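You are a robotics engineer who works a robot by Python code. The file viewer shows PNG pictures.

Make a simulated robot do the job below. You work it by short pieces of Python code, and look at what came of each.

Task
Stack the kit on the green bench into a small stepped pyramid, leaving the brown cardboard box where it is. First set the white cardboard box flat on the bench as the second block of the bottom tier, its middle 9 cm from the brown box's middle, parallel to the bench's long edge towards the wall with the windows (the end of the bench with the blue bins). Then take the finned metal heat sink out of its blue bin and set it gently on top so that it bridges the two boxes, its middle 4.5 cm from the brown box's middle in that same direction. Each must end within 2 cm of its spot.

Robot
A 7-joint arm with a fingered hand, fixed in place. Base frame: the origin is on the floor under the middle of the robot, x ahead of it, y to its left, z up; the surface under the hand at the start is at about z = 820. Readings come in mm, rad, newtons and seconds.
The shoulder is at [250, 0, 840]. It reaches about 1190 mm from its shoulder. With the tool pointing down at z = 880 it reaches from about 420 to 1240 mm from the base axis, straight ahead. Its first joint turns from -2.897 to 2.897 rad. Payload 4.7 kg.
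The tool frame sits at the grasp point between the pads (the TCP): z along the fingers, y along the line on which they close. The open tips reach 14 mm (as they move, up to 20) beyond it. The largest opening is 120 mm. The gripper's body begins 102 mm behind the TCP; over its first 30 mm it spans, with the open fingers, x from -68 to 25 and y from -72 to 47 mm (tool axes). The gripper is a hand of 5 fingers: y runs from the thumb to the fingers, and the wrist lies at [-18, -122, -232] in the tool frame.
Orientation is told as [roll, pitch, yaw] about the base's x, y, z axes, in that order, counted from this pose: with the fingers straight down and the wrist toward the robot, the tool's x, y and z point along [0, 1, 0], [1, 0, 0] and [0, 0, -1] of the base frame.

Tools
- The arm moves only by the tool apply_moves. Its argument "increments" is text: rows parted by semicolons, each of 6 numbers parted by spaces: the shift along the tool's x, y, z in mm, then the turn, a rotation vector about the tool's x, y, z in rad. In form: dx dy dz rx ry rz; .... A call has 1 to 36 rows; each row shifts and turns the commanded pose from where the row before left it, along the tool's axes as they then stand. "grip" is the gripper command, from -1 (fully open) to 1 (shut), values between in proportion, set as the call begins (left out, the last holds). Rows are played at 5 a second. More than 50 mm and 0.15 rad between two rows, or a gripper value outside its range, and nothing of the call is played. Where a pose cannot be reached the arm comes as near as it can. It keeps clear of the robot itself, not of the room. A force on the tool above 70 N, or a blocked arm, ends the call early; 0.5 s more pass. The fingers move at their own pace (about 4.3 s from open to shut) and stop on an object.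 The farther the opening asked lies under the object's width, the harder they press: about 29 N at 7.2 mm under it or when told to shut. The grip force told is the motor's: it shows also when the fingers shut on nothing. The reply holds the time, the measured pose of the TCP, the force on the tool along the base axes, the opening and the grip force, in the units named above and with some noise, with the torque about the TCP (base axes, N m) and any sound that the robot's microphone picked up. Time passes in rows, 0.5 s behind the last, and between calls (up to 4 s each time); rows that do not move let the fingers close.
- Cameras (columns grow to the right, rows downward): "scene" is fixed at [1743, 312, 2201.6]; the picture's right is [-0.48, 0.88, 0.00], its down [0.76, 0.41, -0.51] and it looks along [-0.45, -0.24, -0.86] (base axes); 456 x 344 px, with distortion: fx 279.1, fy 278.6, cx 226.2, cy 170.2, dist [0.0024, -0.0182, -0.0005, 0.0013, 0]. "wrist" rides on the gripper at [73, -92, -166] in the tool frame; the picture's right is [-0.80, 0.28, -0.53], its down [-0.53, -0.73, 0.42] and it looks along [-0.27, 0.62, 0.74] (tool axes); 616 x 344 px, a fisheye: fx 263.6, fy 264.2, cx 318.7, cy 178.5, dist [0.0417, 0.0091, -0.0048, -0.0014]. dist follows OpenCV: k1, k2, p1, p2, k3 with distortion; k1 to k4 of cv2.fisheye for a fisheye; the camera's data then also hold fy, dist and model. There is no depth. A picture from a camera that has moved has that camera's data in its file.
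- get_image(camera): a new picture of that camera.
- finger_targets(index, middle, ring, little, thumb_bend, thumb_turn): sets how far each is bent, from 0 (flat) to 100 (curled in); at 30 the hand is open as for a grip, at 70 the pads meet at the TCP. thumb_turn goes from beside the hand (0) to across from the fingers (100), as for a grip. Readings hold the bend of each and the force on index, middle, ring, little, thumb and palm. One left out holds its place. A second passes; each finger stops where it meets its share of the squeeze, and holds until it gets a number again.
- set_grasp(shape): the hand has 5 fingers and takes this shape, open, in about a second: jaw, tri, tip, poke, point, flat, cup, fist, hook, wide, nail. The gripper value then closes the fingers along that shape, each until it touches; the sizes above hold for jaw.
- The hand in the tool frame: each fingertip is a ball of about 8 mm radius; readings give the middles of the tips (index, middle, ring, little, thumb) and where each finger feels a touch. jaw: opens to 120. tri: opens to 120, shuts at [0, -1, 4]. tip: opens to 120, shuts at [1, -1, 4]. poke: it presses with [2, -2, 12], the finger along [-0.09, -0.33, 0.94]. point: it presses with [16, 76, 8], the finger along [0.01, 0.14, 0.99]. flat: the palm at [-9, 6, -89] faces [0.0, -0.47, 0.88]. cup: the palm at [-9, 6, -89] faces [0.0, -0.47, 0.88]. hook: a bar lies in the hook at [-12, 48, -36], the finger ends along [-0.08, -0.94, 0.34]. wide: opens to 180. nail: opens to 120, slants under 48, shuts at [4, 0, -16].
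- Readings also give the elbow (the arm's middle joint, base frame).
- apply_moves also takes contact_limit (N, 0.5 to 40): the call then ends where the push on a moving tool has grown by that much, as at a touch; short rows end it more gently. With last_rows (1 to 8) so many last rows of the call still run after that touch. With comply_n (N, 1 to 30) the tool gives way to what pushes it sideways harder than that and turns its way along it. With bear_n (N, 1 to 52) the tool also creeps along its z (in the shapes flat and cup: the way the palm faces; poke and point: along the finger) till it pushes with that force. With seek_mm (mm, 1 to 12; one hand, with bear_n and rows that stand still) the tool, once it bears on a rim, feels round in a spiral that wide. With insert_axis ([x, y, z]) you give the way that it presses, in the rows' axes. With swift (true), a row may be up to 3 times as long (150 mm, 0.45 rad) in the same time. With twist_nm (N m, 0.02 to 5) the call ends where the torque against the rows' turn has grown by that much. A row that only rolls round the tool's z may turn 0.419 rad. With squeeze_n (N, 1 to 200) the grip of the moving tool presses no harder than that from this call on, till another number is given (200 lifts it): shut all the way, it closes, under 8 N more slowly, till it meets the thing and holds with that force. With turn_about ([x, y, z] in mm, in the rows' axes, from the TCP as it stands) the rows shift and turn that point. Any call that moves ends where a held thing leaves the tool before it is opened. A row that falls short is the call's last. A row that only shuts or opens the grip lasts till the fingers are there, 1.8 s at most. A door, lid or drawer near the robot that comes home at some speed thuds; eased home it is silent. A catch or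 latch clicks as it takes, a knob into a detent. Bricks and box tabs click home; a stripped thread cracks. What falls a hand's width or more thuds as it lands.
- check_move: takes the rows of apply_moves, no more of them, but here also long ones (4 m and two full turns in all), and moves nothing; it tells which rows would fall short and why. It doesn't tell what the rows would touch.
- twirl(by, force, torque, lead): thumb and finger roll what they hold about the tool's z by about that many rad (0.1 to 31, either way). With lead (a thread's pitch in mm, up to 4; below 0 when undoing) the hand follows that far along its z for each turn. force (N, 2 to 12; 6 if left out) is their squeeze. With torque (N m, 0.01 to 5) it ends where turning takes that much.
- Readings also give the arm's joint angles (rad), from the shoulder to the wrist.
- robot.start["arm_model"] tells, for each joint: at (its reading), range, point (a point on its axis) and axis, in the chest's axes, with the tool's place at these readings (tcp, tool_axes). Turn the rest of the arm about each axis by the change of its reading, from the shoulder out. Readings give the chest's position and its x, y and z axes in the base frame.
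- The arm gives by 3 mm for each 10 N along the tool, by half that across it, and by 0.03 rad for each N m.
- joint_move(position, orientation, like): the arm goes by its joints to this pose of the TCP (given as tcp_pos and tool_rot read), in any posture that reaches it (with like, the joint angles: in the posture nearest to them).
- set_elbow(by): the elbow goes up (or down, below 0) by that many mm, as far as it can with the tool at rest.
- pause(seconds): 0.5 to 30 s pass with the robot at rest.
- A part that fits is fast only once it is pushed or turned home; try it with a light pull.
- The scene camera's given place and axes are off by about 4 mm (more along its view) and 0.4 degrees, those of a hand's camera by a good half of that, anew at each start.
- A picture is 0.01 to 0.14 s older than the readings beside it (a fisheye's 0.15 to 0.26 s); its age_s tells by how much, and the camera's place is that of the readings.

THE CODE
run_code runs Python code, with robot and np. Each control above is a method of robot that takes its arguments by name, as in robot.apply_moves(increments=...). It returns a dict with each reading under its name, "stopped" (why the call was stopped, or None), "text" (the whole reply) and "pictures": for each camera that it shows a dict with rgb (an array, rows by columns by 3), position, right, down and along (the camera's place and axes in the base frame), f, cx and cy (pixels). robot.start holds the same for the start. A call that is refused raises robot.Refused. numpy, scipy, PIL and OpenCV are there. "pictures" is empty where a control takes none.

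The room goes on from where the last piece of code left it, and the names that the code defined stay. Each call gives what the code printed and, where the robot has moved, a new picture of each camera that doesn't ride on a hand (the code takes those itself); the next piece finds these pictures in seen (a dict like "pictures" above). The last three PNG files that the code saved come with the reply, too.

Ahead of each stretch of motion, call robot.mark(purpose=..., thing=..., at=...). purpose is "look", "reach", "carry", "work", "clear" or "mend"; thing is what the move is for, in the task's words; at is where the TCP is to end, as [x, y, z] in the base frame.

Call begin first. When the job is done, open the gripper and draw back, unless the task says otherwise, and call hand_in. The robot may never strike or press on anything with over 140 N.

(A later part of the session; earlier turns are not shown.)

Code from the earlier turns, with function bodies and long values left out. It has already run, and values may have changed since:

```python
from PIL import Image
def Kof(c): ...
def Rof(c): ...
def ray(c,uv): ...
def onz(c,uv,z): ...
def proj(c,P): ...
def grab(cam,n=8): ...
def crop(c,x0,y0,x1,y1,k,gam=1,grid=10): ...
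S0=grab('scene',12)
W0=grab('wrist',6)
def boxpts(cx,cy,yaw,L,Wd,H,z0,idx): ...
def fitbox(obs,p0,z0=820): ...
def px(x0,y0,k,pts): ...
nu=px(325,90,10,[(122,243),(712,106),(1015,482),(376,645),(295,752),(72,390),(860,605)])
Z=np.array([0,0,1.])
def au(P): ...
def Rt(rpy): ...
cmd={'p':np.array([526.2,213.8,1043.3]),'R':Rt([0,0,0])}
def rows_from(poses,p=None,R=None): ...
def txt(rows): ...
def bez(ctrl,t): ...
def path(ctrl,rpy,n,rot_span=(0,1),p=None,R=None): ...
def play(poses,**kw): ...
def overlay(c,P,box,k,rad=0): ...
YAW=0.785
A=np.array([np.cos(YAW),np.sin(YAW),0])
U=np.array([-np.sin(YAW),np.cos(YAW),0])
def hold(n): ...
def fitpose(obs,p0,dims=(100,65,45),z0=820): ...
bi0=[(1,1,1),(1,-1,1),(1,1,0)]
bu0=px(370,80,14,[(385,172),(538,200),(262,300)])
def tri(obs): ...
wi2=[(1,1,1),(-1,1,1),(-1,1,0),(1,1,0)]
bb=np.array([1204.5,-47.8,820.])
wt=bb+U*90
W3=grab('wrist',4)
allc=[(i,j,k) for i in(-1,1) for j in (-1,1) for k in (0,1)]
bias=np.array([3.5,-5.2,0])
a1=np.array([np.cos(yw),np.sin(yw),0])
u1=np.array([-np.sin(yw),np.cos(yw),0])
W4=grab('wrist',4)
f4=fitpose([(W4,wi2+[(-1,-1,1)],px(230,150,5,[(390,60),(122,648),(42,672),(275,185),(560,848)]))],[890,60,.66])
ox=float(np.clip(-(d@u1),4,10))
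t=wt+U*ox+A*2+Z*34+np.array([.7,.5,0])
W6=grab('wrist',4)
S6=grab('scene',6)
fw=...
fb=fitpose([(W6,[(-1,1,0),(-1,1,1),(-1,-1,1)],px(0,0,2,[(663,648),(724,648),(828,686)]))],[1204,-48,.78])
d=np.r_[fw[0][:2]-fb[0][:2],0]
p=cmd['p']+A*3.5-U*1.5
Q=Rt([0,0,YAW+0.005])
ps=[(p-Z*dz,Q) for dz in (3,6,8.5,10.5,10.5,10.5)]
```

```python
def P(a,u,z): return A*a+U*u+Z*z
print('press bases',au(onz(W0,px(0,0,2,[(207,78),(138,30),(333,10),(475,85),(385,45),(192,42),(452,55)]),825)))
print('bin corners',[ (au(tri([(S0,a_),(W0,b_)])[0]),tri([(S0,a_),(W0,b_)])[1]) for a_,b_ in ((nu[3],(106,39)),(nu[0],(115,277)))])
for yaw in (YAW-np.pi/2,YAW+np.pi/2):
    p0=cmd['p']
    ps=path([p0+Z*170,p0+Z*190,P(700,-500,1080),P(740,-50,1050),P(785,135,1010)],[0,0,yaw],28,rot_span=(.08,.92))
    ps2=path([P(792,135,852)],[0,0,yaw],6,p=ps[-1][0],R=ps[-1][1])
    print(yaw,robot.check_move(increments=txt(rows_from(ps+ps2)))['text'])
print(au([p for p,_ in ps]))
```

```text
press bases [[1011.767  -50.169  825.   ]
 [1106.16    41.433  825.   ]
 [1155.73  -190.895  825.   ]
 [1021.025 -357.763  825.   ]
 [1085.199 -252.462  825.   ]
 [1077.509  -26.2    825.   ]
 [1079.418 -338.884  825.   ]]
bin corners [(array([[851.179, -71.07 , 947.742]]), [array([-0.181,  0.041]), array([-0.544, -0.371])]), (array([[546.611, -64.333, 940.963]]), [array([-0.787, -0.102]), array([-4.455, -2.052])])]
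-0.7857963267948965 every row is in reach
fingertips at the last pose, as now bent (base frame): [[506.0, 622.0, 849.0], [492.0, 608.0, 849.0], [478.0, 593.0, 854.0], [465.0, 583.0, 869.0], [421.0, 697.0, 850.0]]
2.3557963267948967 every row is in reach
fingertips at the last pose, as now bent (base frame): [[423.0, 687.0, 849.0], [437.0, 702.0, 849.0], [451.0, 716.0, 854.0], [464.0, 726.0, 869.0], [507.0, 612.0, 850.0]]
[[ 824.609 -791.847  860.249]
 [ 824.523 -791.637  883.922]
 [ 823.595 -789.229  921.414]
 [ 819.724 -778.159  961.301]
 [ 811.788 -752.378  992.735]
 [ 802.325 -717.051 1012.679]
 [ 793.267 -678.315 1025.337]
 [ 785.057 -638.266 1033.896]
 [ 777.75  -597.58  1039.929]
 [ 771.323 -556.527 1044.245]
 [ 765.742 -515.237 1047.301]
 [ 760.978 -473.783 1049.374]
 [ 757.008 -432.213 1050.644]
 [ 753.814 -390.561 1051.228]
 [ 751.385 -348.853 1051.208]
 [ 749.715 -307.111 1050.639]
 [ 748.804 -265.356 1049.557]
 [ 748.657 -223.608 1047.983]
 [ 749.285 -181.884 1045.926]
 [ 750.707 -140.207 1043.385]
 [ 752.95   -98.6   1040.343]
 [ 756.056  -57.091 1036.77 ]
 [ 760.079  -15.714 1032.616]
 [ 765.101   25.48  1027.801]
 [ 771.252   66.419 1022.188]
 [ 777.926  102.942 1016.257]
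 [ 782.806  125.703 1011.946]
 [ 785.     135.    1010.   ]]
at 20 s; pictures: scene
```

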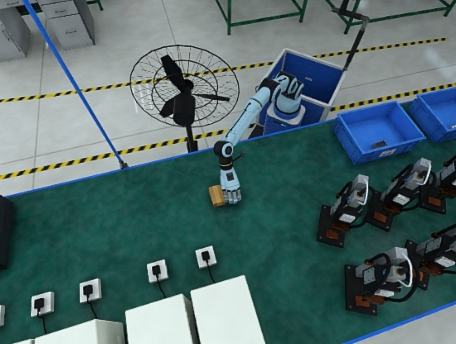

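```python
YS=YAW-np.pi/2
robot.mark(purpose='clear',thing='white cardboard box',at=cmd['p'].round().tolist())
r=play(hold(3),grip=-1)
if max(r['finger forces'])<0.6 and r['gripper_width']>110:
    p0=cmd['p']
    robot.mark(purpose='reach',thing='finned metal heat sink',at=P(780,135,1000).round().tolist())
    ps=path([p0+Z*170,p0+Z*190,P(720,-500,1070),P(750,-30,1060),P(780,135,1000)],[0,0,YS],28,rot_span=(.08,.92))
    r=play(ps)
    W7=grab('wrist',6); S7=grab('scene',10)
    Image.fromarray(W7['rgb']).resize((616*2,344*2),Image.LANCZOS).save('a.png')
    overlay(S7,np.r_[boxpts(*(wt-bias)[:2],YAW,100,65,45,820,allc),boxpts(*(bb-bias)[:2],YAW,100,65,45,820,allc)],(197,165,257,220),14,1.5).save('b.png')
```

```text
time_s: 23.4
tcp_pos: [1143.8, 20.6, 852.9]
tool_rot: [-0.002, -0.006, 0.794]
ft_force: [0.1, 0.4, -0.2]
mean force: [-0.22, 0.06, -0.26]
moment: [0.03, -0.03, -0.03]
gripper_width: 115.6
gripper_force: 0.1
shape: jaw
bend: [30.0, 30.0, 30.0, 30.0, 33.0, 97.0]
finger forces: [0.0, 0.0, 0.1, 0.0, 0.1, 0.1]
fingertips: [[7.5, 67.6, 3.8], [-13.7, 69.2, 4.3], [-33.2, 69.0, 0.4], [-51.1, 66.7, -22.3], [-0.1, -69.6, 1.8]]
joint angles: [0.096, 0.768, 0.157, 0.84, 0.588, 1.011, -1.117]
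elbow: [635.6, -36.6, 1127.4]
joints allow a turn about the tool's z of: [2.269, -0.524]
chest position: [250.4, 0.1, 839.4]
chest axes: [[1.0, 0.0, -0.0001], [0.0, 1.0, 0.0], [0.0001, 0.0, 1.0]]
time_s: 29.4
tcp_pos: [455.0, 645.7, 1002.9]
tool_rot: [0.003, 0.001, -0.786]
ft_force: [-0.2, -0.2, -0.9]
moment: [0.02, -0.03, 0.0]
gripper_width: 115.6
gripper_force: 0.0
shape: jaw
bend: [30.0, 30.0, 30.0, 30.0, 33.0, 97.0]
finger forces: [0.1, 0.0, 0.0, 0.0, 0.0, 0.0]
fingertips: [[7.5, 67.6, 3.8], [-13.7, 69.2, 4.3], [-33.2, 69.0, 0.4], [-51.1, 66.7, -22.3], [-0.1, -69.6, 1.8]]
joint angles: [-1.426, 0.471, 0.175, 1.004, -0.531, 1.869, 2.154]
elbow: [291.1, 284.8, 1225.4]
joints allow a turn about the tool's z of: [0.175, -4.189]
chest position: [250.4, 0.3, 839.4]
chest axes: [[1.0, 0.0, -0.0001], [0.0, 1.0, -0.0002], [0.0001, 0.0002, 1.0]]
at 29 s; pictures: scene, a.png, b.png
```

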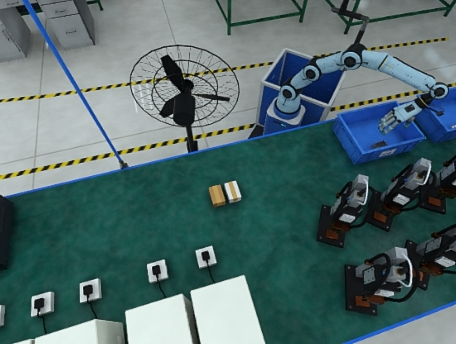

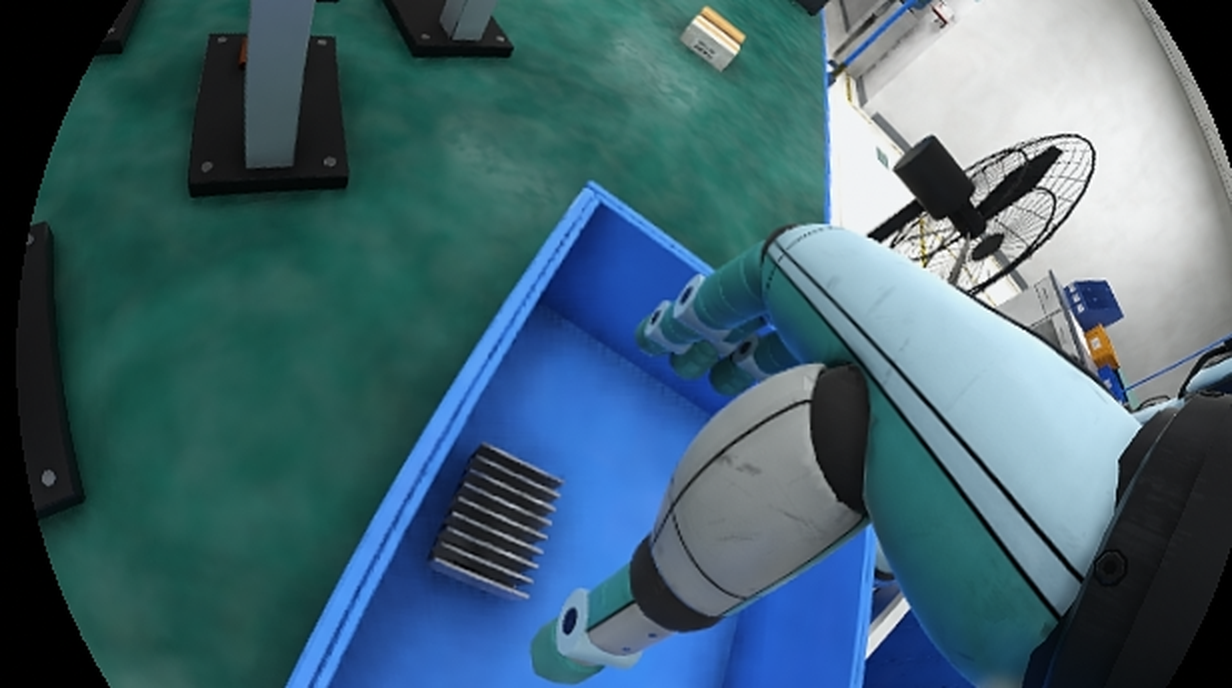

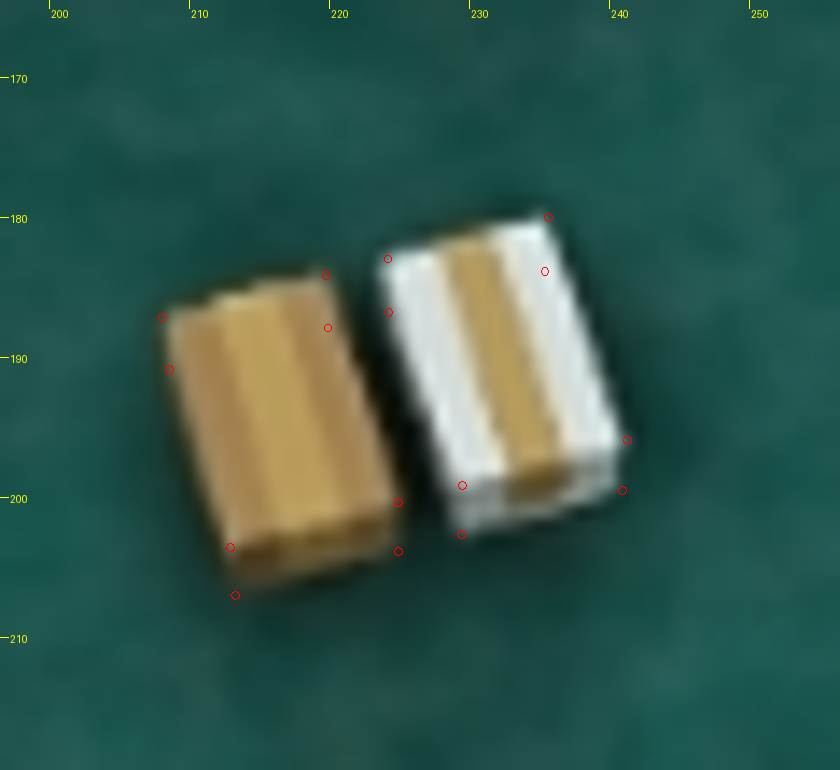

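```python
crop(W7,200,210,295,310,10,gam=.7).save('a.png')
crop(W0,0,105,40,170,14,gam=.8,grid=5).save('b.png')
crop(S7,360,130,400,160,22,gam=.8,grid=5).save('c.png')
print(au(W7['position']))
```

```text
[[ 848.368  225.834 1168.8  ]]
at 29 s; pictures: a.png, b.png, c.png
```

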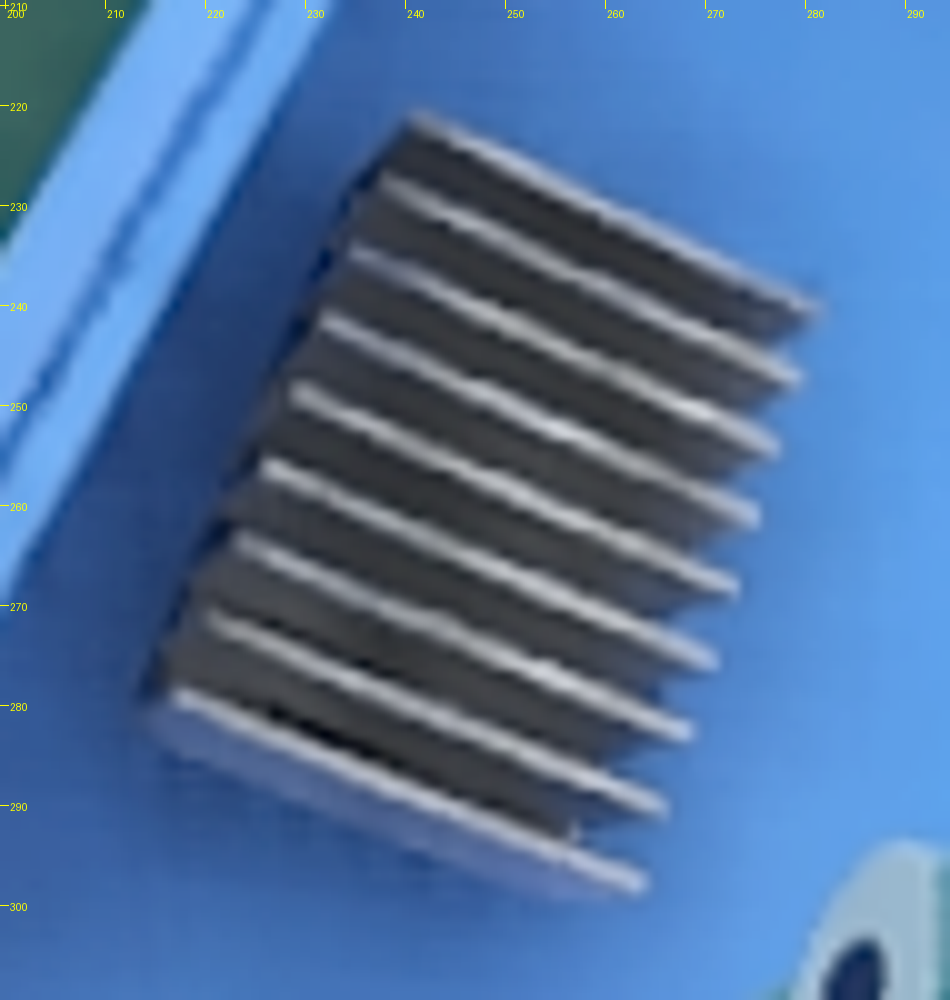

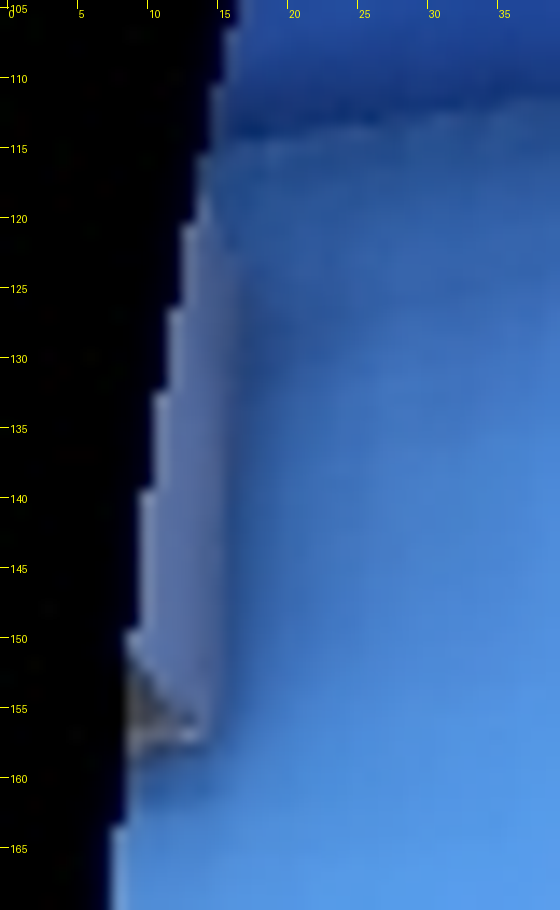

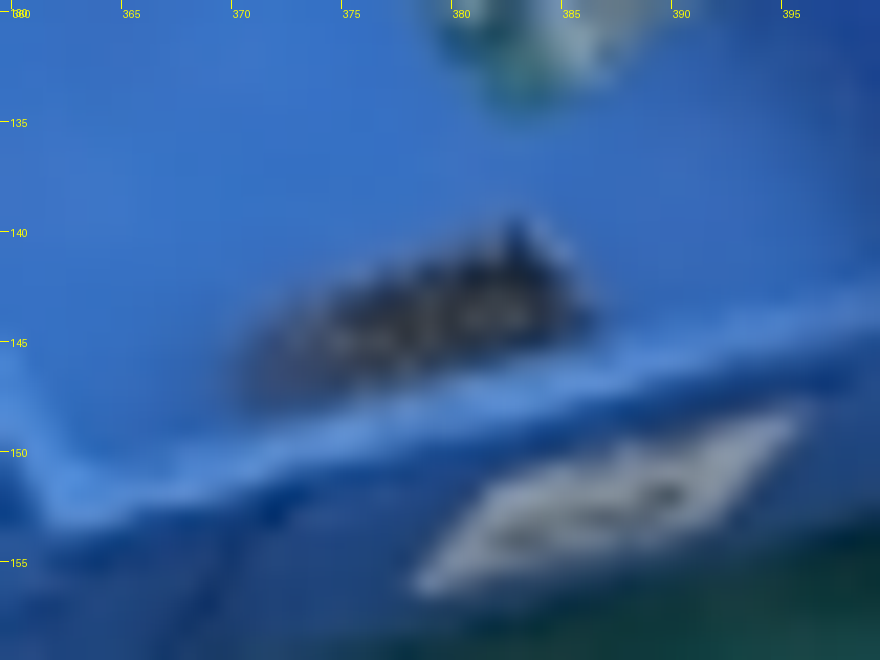

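```python
hi=[(1,-1,1),(-1,-1,1),(-1,1,1),(1,1,1),(1,1,0),(-1,1,0)]
hu=px(200,210,10,[(412,108),(828,302),(645,895),(168,702),(140,728),(545,905)])
h0i=[(-1,-1,0),(1,-1,0)]; h0u=[(14.7,157.8),(17,124)]
for z0 in (822,825,828):
    f=fitbox([(W7,hi,hu)],[460,650,.78,60,80,35],z0); print(z0,f,au([*f[0][:2],0]))
    f=fitbox([(W7,hi,hu),(W0,h0i,h0u)],[460,650,.78,60,80,35],z0); print('  ',f,au([*f[0][:2],0]))
Sb=dict(S7); Sb['position']=S7['position']+bias
print(au(tri([(W7,hu[2]),(Sb,(383.3,138.8))])[0]))
X,e=tri([(W7,px(0,0,2,[(591,179)])[0]),(W0,(106,39)),(Sb,nu[3])]); print(au(X),e)
print('inner rim',au(onz(W7,px(200,210,10,[(335,0),(0,605)]),X[2])),'outer',au(onz(W7,px(200,210,10,[(145,0),(0,250)]),X[2])))
print('floor corner',au(tri([(W7,px(0,0,2,[(538,302)])[0]),(W0,(85,106))])[0]))
```

```text
822 (array([461.094, 643.751,   0.861,  60.433,  81.546,  33.709]), array([ 0.458, -0.101, -0.2  ,  0.231, -0.424, -0.261,  0.731,  0.311, -1.392,  0.116,  0.772, -0.316])) [[781.192 129.469   0.   ]]
   (array([461.163, 645.104,   0.871,  60.176,  80.488,  37.117]), array([-0.216, -0.251, -0.427, -0.163, -0.038, -0.594,  0.667,  0.332, -1.951,  0.38 ,  0.226, -0.524,  0.581,  0.86 , -0.19 ,  1.727])) [[782.197 130.377   0.   ]]
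825 (array([460.916, 644.751,   0.861,  59.91 ,  80.841,  33.417]), array([ 0.458, -0.101, -0.2  ,  0.231, -0.424, -0.261,  0.731,  0.311, -1.392,  0.116,  0.772, -0.316])) [[781.773 130.303   0.   ]]
   (array([461.155, 644.673,   0.863,  60.144,  81.227,  32.97 ]), array([ 0.252, -0.344, -0.277, -0.036, -0.448, -0.297,  0.549,  0.322, -1.492,  0.094,  0.869, -0.362,  0.088,  0.178, -0.347,  0.849])) [[781.887 130.079   0.   ]]
828 (array([460.738, 645.752,   0.861,  59.387,  80.135,  33.126]), array([ 0.458, -0.101, -0.2  ,  0.231, -0.424, -0.261,  0.731,  0.311, -1.392,  0.116,  0.772, -0.316])) [[782.354 131.136   0.   ]]
   (array([461.146, 644.236,   0.855,  60.103,  81.994,  28.802]), array([ 0.734, -0.436, -0.125,  0.091, -0.876,  0.005,  0.426,  0.315, -1.028, -0.195,  1.51 , -0.193, -0.404, -0.507, -0.495, -0.029])) [[781.572 129.775   0.   ]]
[[747.513 168.421 859.937]]
[[848.818 -72.845 946.295]] [array([-0.42 , -0.951]), array([0.552, 1.46 ]), array([ 0.315, -0.17 ])]
inner rim [[835.4   125.142 946.295]
 [836.243 187.466 946.295]] outer [[850.17  134.766 946.295]
 [850.131 161.223 946.295]]
floor corner [[824.727 -35.284 842.586]]
at 29 s; pictures: none, as the robot has not moved
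```

```python
yh=0.862; xh=np.array([np.cos(yh),np.sin(yh),0]); yh_=np.array([np.sin(yh),-np.cos(yh),0])
hs=P(781.5,128.5,825)
g=hs+xh*10+Z*20
robot.mark(purpose='reach',thing='finned metal heat sink',at=g.round().tolist())
ps=path([g+Z*105,g+Z*60,g],[0,0,yh-np.pi/2],10,rot_span=(0,.7))
ck=robot.check_move(increments=txt(rows_from(ps)))['text']; print(ck)
if ck.startswith('every'):
    r=play(ps,grip=-0.82)
    W8=grab('wrist',4)
    Image.fromarray(W8['rgb']).resize((616*2,344*2),Image.LANCZOS).save('a.png')
    overlay(W8,boxpts(*hs[:2],yh,60,80,33,825,allc),(230,140,400,330),5,.7).save('b.png')
```

```text
every row is in reach
fingertips at the last pose, as now bent (base frame): [[524.0, 611.0, 843.0], [511.0, 595.0, 842.0], [498.0, 580.0, 847.0], [485.0, 568.0, 869.0], [415.0, 695.0, 845.0]]
time_s: 31.8
tcp_pos: [467.3, 649.9, 845.5]
tool_rot: [-0.001, 0.003, -0.711]
ft_force: [-0.2, -0.2, -0.3]
moment: [0.02, -0.01, 0.03]
gripper_width: 108.2
gripper_force: 0.1
shape: jaw
bend: [34.0, 34.0, 33.0, 34.0, 34.0, 98.0]
finger forces: [0.1, 0.1, 0.0, 0.0, 0.1, 0.0]
fingertips: [[7.8, 63.3, 3.9], [-12.4, 62.4, 5.0], [-33.1, 63.8, -0.1], [-50.9, 63.0, -19.7], [0.1, -64.6, 4.7]]
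joint angles: [-1.415, 0.45, 0.333, 1.175, -0.536, 1.562, 2.234]
elbow: [299.8, 304.7, 1200.6]
joints allow a turn about the tool's z of: [0.873, -1.745]
chest position: [250.4, 0.3, 839.4]
chest axes: [[1.0, 0.0, -0.0001], [0.0, 1.0, -0.0002], [0.0001, 0.0002, 1.0]]
at 32 s; pictures: scene, a.png, b.png
```

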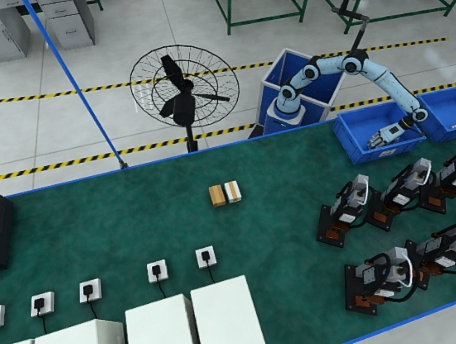

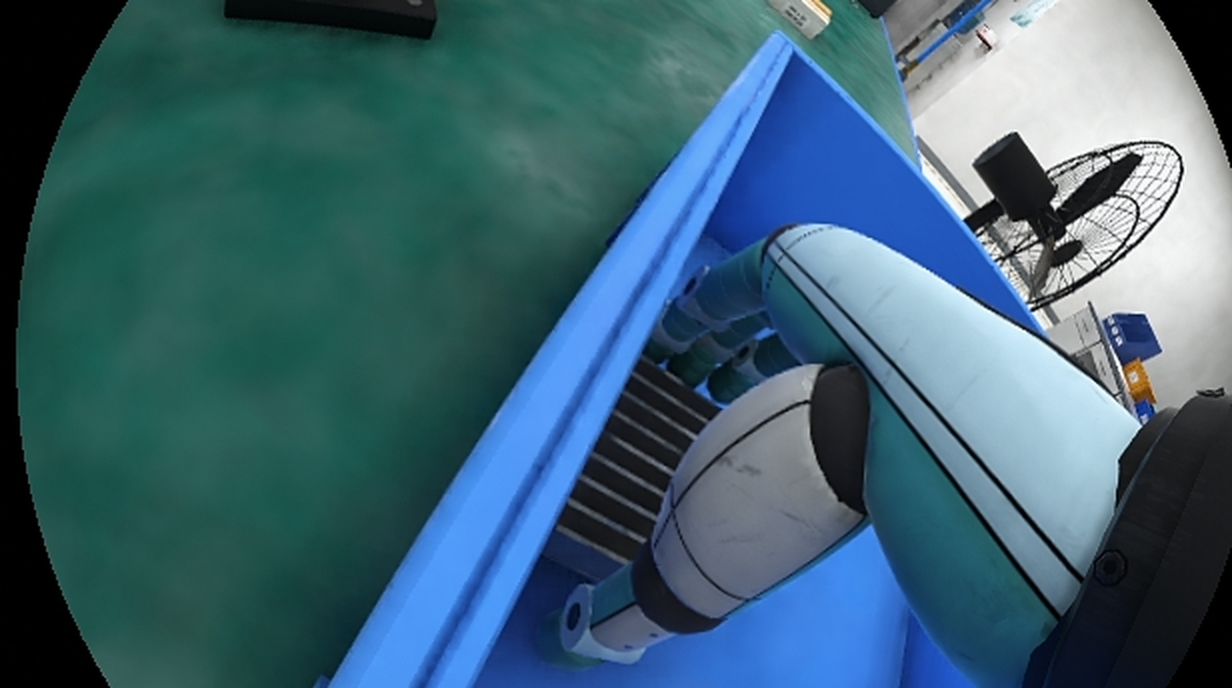

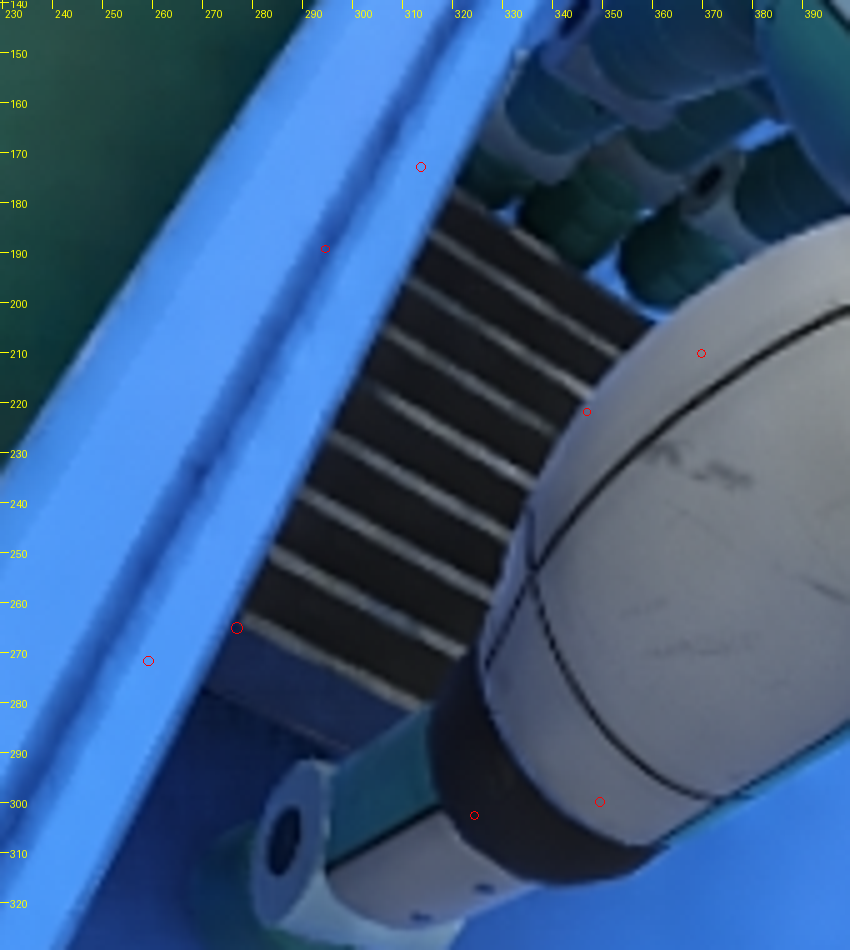

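```python
r=play(hold(7),grip=-0.05,squeeze_n=24)
W9=grab('wrist',4)
crop(W9,230,140,400,330,5,gam=.75).save('a.png')
```

```text
time_s: 34.2
tcp_pos: [467.3, 649.9, 845.6]
tool_rot: [-0.001, 0.005, -0.711]
ft_force: [0.6, 0.2, 0.0]
mean force: [0.05, 0.09, 0.17]
moment: [0.01, 0.01, 0.01]
gripper_width: 72.2
gripper_force: 24.1
shape: jaw
bend: [45.0, 45.0, 45.0, 50.0, 46.0, 99.0]
finger forces: [13.4, 6.8, 3.2, 0.0, 23.2, 0.0]
fingertips: [[6.5, 46.5, 3.8], [-13.0, 46.2, 4.2], [-32.2, 46.3, -0.1], [-49.9, 42.1, -13.8], [1.1, -45.7, 3.5]]
touch: [[7.4, 40.5, 4.0], [-12.8, 40.4, 3.9], [-33.8, 39.8, -0.1], -, [1.2, -40.1, 4.0]]
joint angles: [-1.414, 0.45, 0.333, 1.175, -0.534, 1.562, 2.234]
elbow: [295.2, 303.3, 1201.2]
joints allow a turn about the tool's z of: [0.873, -1.745]
chest position: [250.4, 0.3, 839.4]
chest axes: [[1.0, 0.0, -0.0001], [0.0, 1.0, -0.0002], [0.0001, 0.0002, 1.0]]
at 34 s; pictures: scene, a.png
```

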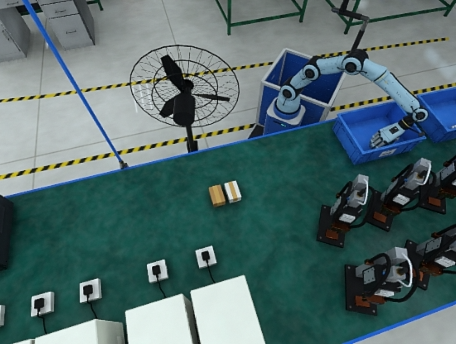

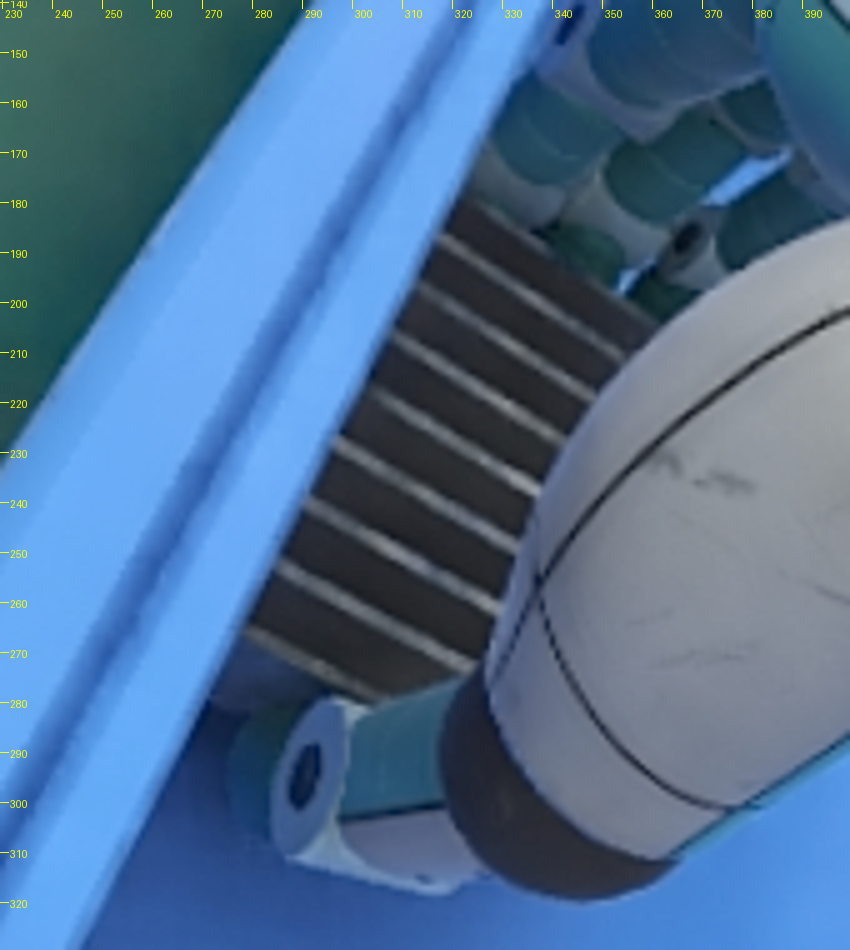

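```python
ht=bb+U*45; t=ht+A*10+Z*(45+20.5)
robot.mark(purpose='carry',thing='finned metal heat sink',at=t.round().tolist())
p0=cmd['p']
ps=path([p0+Z*28-A*3],[0,0,yh-np.pi/2],4)
ps2=path([p0+Z*190-A*12,P(775,110,1060),P(765,-50,1030),P(760,-400,980),t+Z*85+U*40,t+Z*70,t+Z*16],[0,0,YS],33,rot_span=(.08,.6),p=ps[-1][0],R=ps[-1][1])
print(au([p for p,_ in ps2]))
ck=robot.check_move(increments=txt(rows_from(ps[-1:]+ps2)))['text']; print(ck)
q=au([p for p,_ in ps2]); clear=q[(q[:,1]<15)&(q[:,1]>-140),2].min(); print('z over rim',clear)
if ck.startswith('every') and clear>995:
    r=play(ps)
    tc=r['touch']
    if not r['stopped'] and r['finger forces'][4]>18 and r['finger forces'][0]>8:
        r=play(ps2)
    W10=grab('wrist',6); S10=grab('scene',8)
    Image.fromarray(W10['rgb']).resize((616*2,344*2),Image.LANCZOS).save('a.png')
    overlay(W10,np.r_[boxpts(*wt[:2],YAW,100,65,45,820,allc),boxpts(*bb[:2],YAW,100,65,45,820,allc)],(190,130,400,344),5,.7).save('b.png')
    crop(S10,197,165,257,220,14).save('c.png')
```

```text
[[ 787.996  129.244  881.463]
 [ 786.806  128.878  902.009]
 [ 784.747  126.537  934.541]
 [ 782.073  117.885  969.602]
 [ 779.147   96.087  997.971]
 [ 776.897   63.376 1013.101]
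 [ 775.542   27.678 1019.455]
 [ 774.834   -8.566 1021.638]
 [ 774.603  -44.887 1021.671]
 [ 774.755  -81.192 1020.469]
 [ 775.23  -117.461 1018.508]
 [ 775.99  -153.695 1016.055]
 [ 777.008 -189.9   1013.275]
 [ 778.264 -226.08  1010.271]
 [ 779.743 -262.238 1007.114]
 [ 781.433 -298.377 1003.85 ]
 [ 783.325 -334.499 1000.508]
 [ 785.411 -370.605  997.109]
 [ 787.684 -406.695  993.662]
 [ 790.141 -442.769  990.17 ]
 [ 792.778 -478.825  986.629]
 [ 795.59  -514.862  983.027]
 [ 798.575 -550.877  979.341]
 [ 801.733 -586.865  975.536]
 [ 805.059 -622.818  971.558]
 [ 808.553 -658.726  967.322]
 [ 812.212 -694.568  962.686]
 [ 816.025 -730.303  957.396]
 [ 819.973 -765.827  950.933]
 [ 823.98  -800.775  941.942]
 [ 827.271 -829.665  927.445]
 [ 828.234 -839.58   909.945]
 [ 828.263 -840.184  901.5  ]]
every row is in reach
fingertips at the last pose, as now bent (base frame): [[1216.0, -37.0, 898.0], [1202.0, -52.0, 898.0], [1188.0, -66.0, 902.0], [1173.0, -75.0, 916.0], [1147.0, 23.0, 898.0]]
z over rim 1018.5078851766065
time_s: 35.5
tcp_pos: [466.5, 647.8, 873.8]
tool_rot: [-0.001, 0.003, -0.711]
ft_force: [0.2, -0.6, -1.6]
moment: [0.01, -0.03, -0.02]
gripper_width: 72.6
gripper_force: 24.2
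shape: jaw
bend: [45.0, 45.0, 45.0, 50.0, 46.0, 100.0]
finger forces: [13.2, 6.9, 3.4, 0.0, 23.5, 0.0]
fingertips: [[7.2, 45.5, 3.9], [-13.0, 46.2, 4.2], [-32.2, 46.3, -0.1], [-49.9, 42.1, -13.8], [-0.7, -46.3, 3.6]]
touch: [[7.1, 39.9, 4.0], [-13.2, 39.9, 4.2], [-32.9, 39.7, 0.1], -, [0.0, -39.8, 4.0]]
joint angles: [-1.415, 0.436, 0.312, 1.161, -0.536, 1.604, 2.211]
elbow: [295.9, 299.9, 1214.7]
joints allow a turn about the tool's z of: [0.873, -1.745]
chest position: [250.4, 0.3, 839.4]
chest axes: [[1.0, 0.0, -0.0001], [0.0, 1.0, -0.0002], [0.0001, 0.0002, 1.0]]
time_s: 42.7
tcp_pos: [1178.9, -9.9, 902.1]
tool_rot: [-0.003, 0.0, -0.782]
ft_force: [0.3, -0.2, -1.3]
moment: [-0.01, -0.01, 0.0]
gripper_width: 72.8
gripper_force: 24.4
shape: jaw
bend: [45.0, 45.0, 45.0, 50.0, 46.0, 100.0]
finger forces: [13.2, 6.6, 3.5, 0.0, 23.4, 0.0]
fingertips: [[8.5, 45.2, 4.7], [-11.3, 45.4, 5.0], [-32.2, 46.3, -0.1], [-49.9, 42.1, -13.8], [-0.9, -45.4, 4.0]]
touch: [[8.2, 40.4, 4.2], [-13.0, 40.4, 5.6], [-34.0, 39.9, 0.7], -, [-0.1, -40.6, 3.9]]
joint angles: [-0.077, 0.815, 0.119, 0.696, -0.532, 1.119, 1.0]
elbow: [648.1, 31.8, 1119.0]
joints allow a turn about the tool's z of: [0.349, -1.571]
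chest position: [250.5, 0.1, 839.4]
chest axes: [[1.0, -0.0001, -0.0002], [0.0001, 1.0, 0.0], [0.0002, 0.0, 1.0]]
at 43 s; pictures: scene, a.png, b.png, c.png
```

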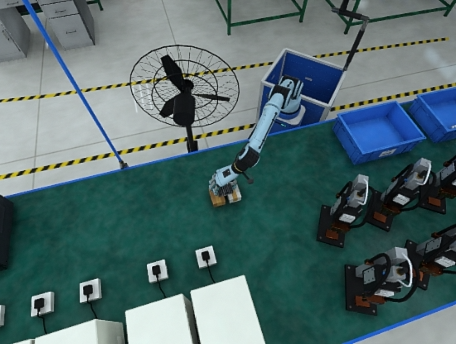

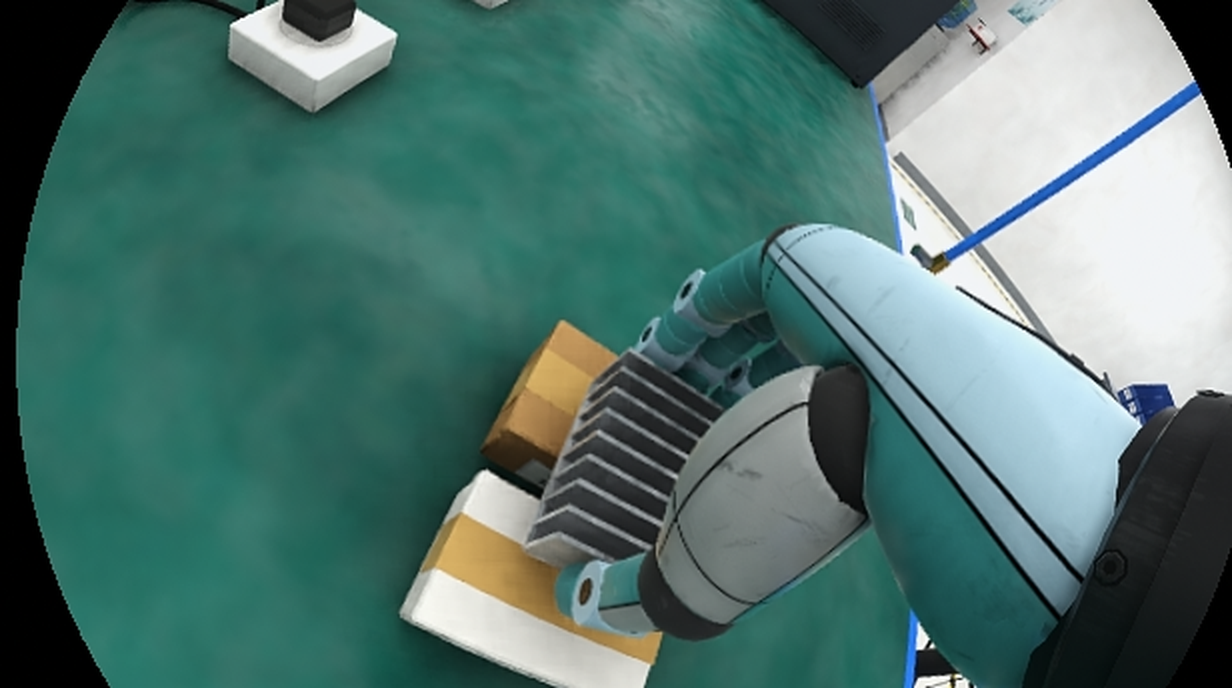

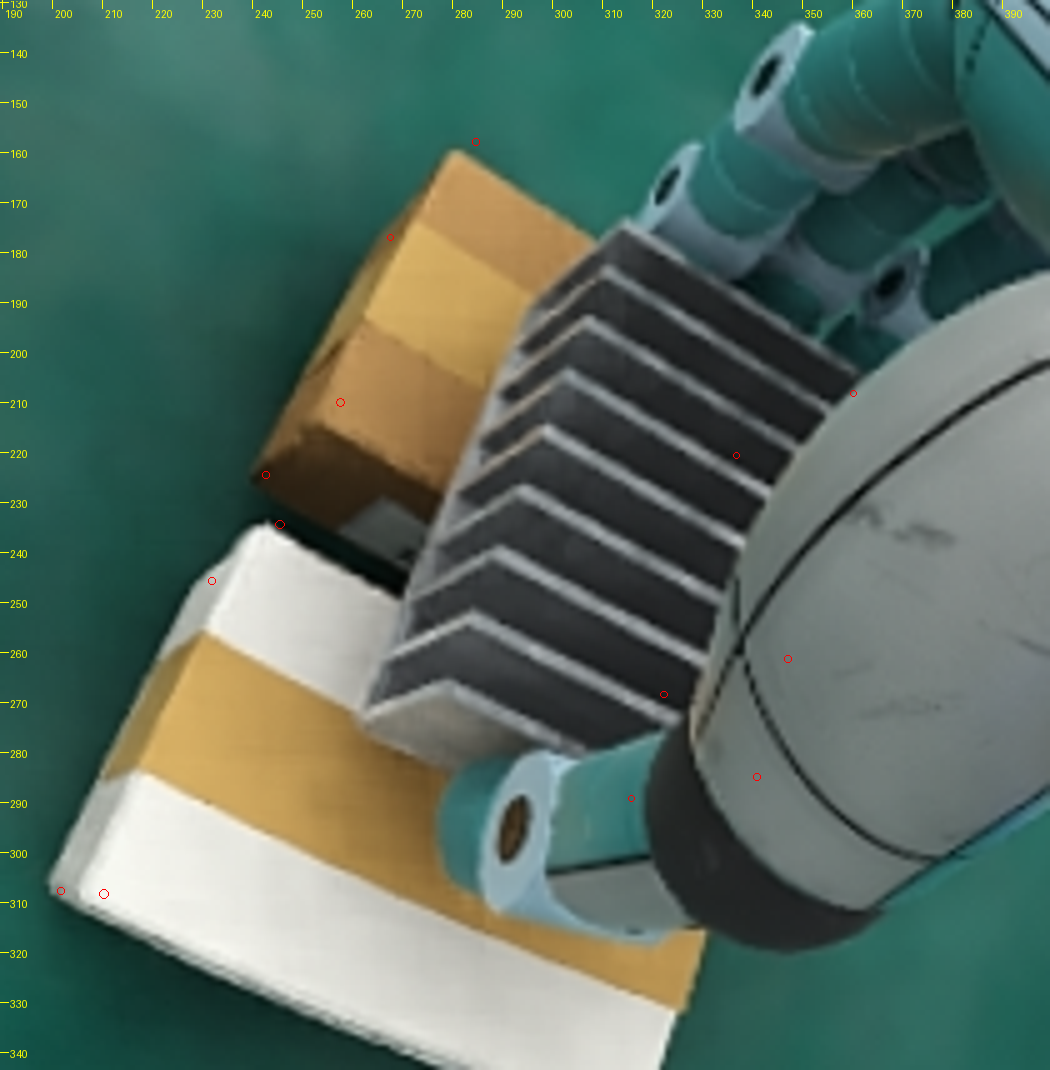

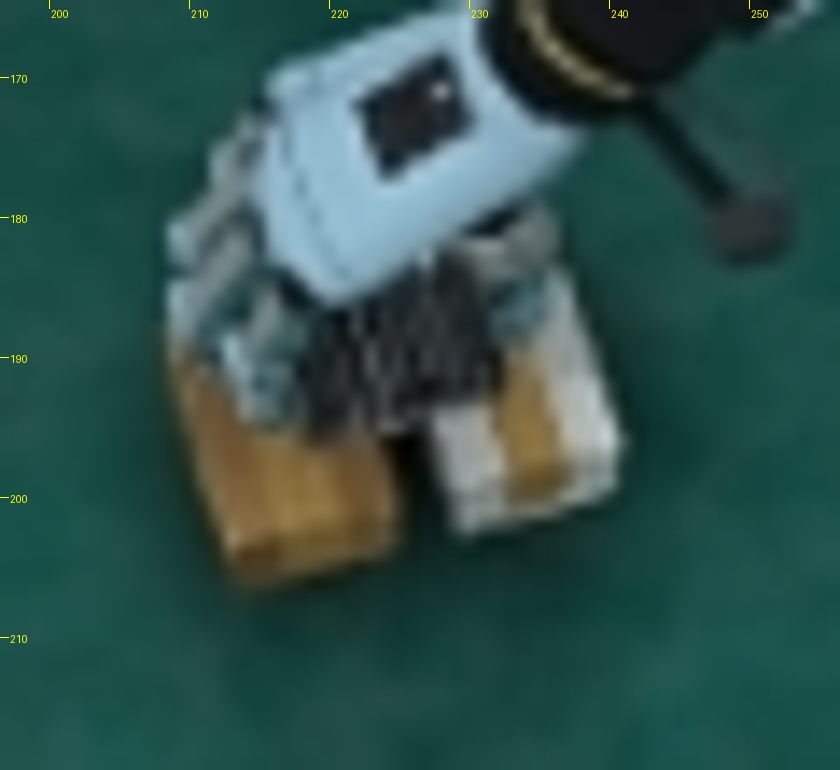

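```python
fb=fitpose([(W10,[(1,-1,1),(1,1,1),(1,1,0)],px(190,130,5,[(454,144),(317,422),(246,482)]))],[1204,-48,.78])
fw=fitpose([(W10,[(1,-1,1),(1,-1,0),(1,1,0),(1,1,1)],px(190,130,5,[(260,517),(194,580),(43,892),(78,900)]))],[1140,16,.78])
fh=fitpose([(W10,[(1,-1,1),(1,-1,0),(1,1,0),(1,1,1)],px(190,130,5,[(628,217),(528,305),(354,722),(446,686)]))],[1172,-16,.78],dims=(60,80,34),z0=881)
for f in (fb,fw,fh): print(f, au([*(f[0][:2]-fb[0][:2]),0]))
```

```text
(array([1204.23 ,  -43.206,    0.804]), array([-0.352,  0.548,  0.276, -1.266, -0.019,  0.972])) [[0. 0. 0.]]
(array([1142.186,   18.985,    0.792]), array([-0.408,  1.11 , -0.234, -0.054, -0.158, -0.032,  0.587, -0.908])) [[ 0.069 87.848  0.   ]]
(array([1173.22 ,  -15.862,    0.795]), array([-0.148,  0.508, -0.023, -0.293, -0.046, -0.484,  0.124,  0.248])) [[-2.609 41.261  0.   ]]
at 43 s; pictures: none, as the robot has not moved
```

```python
p=cmd['p']+A*2+U*3; Q=cmd['R']
robot.mark(purpose='carry',thing='finned metal heat sink',at=[round(p[0]),round(p[1]),885])
ps=[(p-Z*dz,Q) for dz in (3,7.5,11,13.5,15,16.2,17.2,17.2,17.2)]
r=play(ps,contact_limit=4)
```

```text
time_s: 44.6
tcp_pos: [1177.9, -6.4, 885.6]
tool_rot: [-0.003, 0.0, -0.782]
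ft_force: [1.6, -0.1, -2.2]
mean force: [-0.07, 0.38, -1.49]
moment: [0.03, 0.04, 0.0]
gripper_width: 72.3
gripper_force: 24.3
shape: jaw
bend: [45.0, 45.0, 45.0, 50.0, 46.0, 99.0]
finger forces: [13.6, 6.5, 3.0, 0.1, 23.3, 0.0]
fingertips: [[6.3, 45.3, 5.6], [-13.4, 46.1, 5.1], [-32.2, 46.3, -0.1], [-49.9, 42.1, -13.8], [1.3, -45.8, 3.3]]
touch: [[6.5, 40.0, 4.9], [-12.9, 40.0, 4.8], [-33.4, 39.8, 0.6], -, [1.1, -40.0, 4.3]]
joint angles: [-0.082, 0.799, 0.143, 0.726, -0.543, 1.087, 1.026]
elbow: [648.4, 32.1, 1120.9]
joints allow a turn about the tool's z of: [0.349, -1.745]
chest position: [250.5, 0.1, 839.4]
chest axes: [[1.0, 0.0, -0.0002], [0.0, 1.0, 0.0], [0.0002, 0.0, 1.0]]
at 45 s; pictures: scene
```

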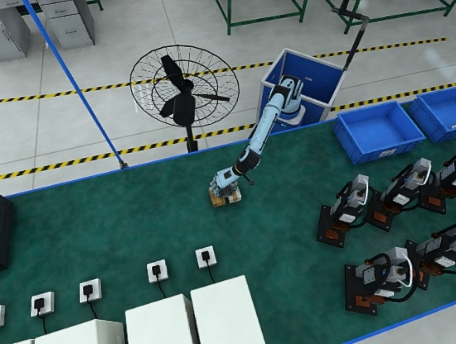

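```python
p=cmd['p']
ps=[(p-Z*dz,Q) for dz in (.8,1.5,2.1,2.1,2.1)]
r=play(ps,contact_limit=3)
```

```text
time_s: 45.9
tcp_pos: [1178.1, -6.4, 885.5]
tool_rot: [0.0, 0.001, -0.787]
ft_force: [-0.7, 0.5, -1.4]
moment: [0.03, -0.03, -0.03]
gripper_width: 72.3
gripper_force: 24.5
shape: jaw
bend: [45.0, 45.0, 45.0, 50.0, 46.0, 100.0]
finger forces: [13.5, 6.8, 3.6, 0.0, 24.0, 0.0]
fingertips: [[6.3, 45.3, 5.6], [-13.4, 46.1, 5.1], [-32.2, 46.3, -0.1], [-49.9, 42.1, -13.8], [-0.2, -45.5, 3.6]]
touch: [[6.9, 40.1, 4.8], [-12.7, 40.3, 4.9], [-32.7, 39.1, -0.4], -, [0.3, -39.6, 3.9]]
joint angles: [-0.082, 0.801, 0.143, 0.724, -0.543, 1.089, 1.026]
elbow: [647.0, 31.5, 1120.3]
joints allow a turn about the tool's z of: [0.349, -1.745]
chest position: [250.5, 0.1, 839.4]
chest axes: [[1.0, 0.0, -0.0002], [0.0, 1.0, 0.0], [0.0002, 0.0, 1.0]]
stopped in row 4: the force on the tool changed by as much as was asked; the commanded pose now lies on the row's line, as far along as the tool got
at 46 s; pictures: scene
```

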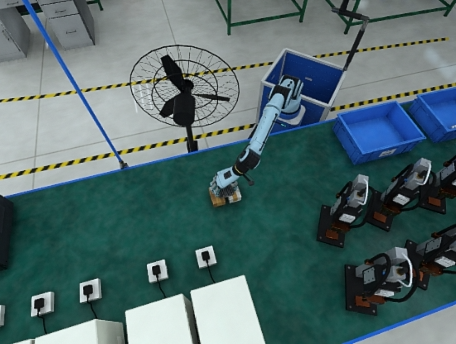

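```python
p=cmd['p']; Q=cmd['R']
r=play([(p-Z*dz,Q) for dz in (.7,1.2,1.2,1.2,1.2)])
if r['mean force'][2]>-0.7:
    e=cmd['p']+Z*150+np.array([-110,40,0])
    robot.mark(purpose='clear',thing='finned metal heat sink',at=e.round().tolist())
    r=play(hold(4),grip=-1)
    if max(r['finger forces'])<0.6 and r['gripper_width']>100:
        r=play(path([cmd['p']+Z*80,cmd['p']+Z*130,e],[0,0,YS],10))
    W11=grab('wrist',6); S11=grab('scene',10)
    Image.fromarray(W11['rgb']).resize((616*2,344*2),Image.LANCZOS).save('a.png')
    crop(S11,197,165,257,220,14).save('b.png')
    Image.fromarray(np.clip(np.abs(S11['rgb'].astype(int)-S0['rgb'])*4,0,255).astype(np.uint8)).resize((912,688)).save('c.png')
```

```text
time_s: 47.1
tcp_pos: [1178.2, -6.4, 885.4]
tool_rot: [0.0, 0.001, -0.787]
ft_force: [-0.3, 0.9, 1.9]
mean force: [-0.17, 0.05, 2.35]
moment: [0.01, 0.01, 0.0]
gripper_width: 72.2
gripper_force: 23.8
shape: jaw
bend: [45.0, 45.0, 45.0, 50.0, 46.0, 100.0]
finger forces: [13.6, 6.8, 3.7, 0.0, 24.3, 0.1]
fingertips: [[6.3, 45.3, 5.6], [-13.4, 46.1, 5.1], [-32.2, 46.3, -0.1], [-49.9, 42.1, -13.8], [-0.6, -46.0, 3.2]]
touch: [[8.0, 40.8, 4.9], [-12.6, 40.3, 5.0], [-32.8, 39.6, -0.3], -, [-1.4, -39.4, 4.0]]
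joint angles: [-0.082, 0.801, 0.143, 0.724, -0.545, 1.089, 1.028]
elbow: [647.0, 31.5, 1120.3]
joints allow a turn about the tool's z of: [0.349, -1.745]
chest position: [250.3, 0.1, 839.4]
chest axes: [[1.0, 0.0, 0.0], [0.0, 1.0, 0.0], [0.0, 0.0, 1.0]]
time_s: 50.3
tcp_pos: [1179.8, -4.9, 885.4]
tool_rot: [-0.001, 0.002, -0.782]
ft_force: [-0.2, -0.3, 0.0]
mean force: [0.08, -0.02, 0.49]
moment: [-0.02, 0.01, -0.01]
gripper_width: 113.5
gripper_force: 0.1
shape: jaw
bend: [31.0, 30.0, 30.0, 32.0, 33.0, 97.0]
finger forces: [0.0, 0.1, 0.0, 0.1, 0.0, 0.1]
fingertips: [[6.7, 68.2, 4.4], [-12.7, 67.3, 5.4], [-33.0, 69.0, 0.1], [-51.4, 67.9, -22.3], [0.6, -69.0, 2.3]]
joint angles: [-0.082, 0.801, 0.145, 0.724, -0.545, 1.087, 1.028]
elbow: [647.0, 31.5, 1120.3]
joints allow a turn about the tool's z of: [0.349, -1.745]
chest position: [250.4, 0.1, 839.4]
chest axes: [[1.0, 0.0, -0.0001], [0.0, 1.0, 0.0], [0.0001, 0.0, 1.0]]
time_s: 53.0
tcp_pos: [1068.6, 32.7, 1034.2]
tool_rot: [-0.002, -0.001, -0.785]
ft_force: [-0.6, 1.2, -0.5]
moment: [0.0, -0.04, 0.0]
gripper_width: 113.5
gripper_force: 0.0
shape: jaw
bend: [31.0, 30.0, 30.0, 32.0, 33.0, 97.0]
finger forces: [0.0, 0.1, 0.0, 0.0, 0.1, 0.0]
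fingertips: [[8.4, 68.1, 4.0], [-12.7, 67.3, 5.4], [-33.0, 69.0, 0.1], [-51.4, 67.9, -22.3], [0.6, -69.0, 2.3]]
joint angles: [-0.147, 0.489, 0.152, 0.934, -0.545, 1.203, 1.037]
elbow: [542.2, 42.8, 1223.6]
joints allow a turn about the tool's z of: [0.698, -2.094]
chest position: [250.4, 0.1, 839.4]
chest axes: [[1.0, -0.0001, -0.0001], [0.0001, 1.0, 0.0], [0.0001, 0.0, 1.0]]
at 60 s; pictures: scene, a.png, b.png, c.png
```

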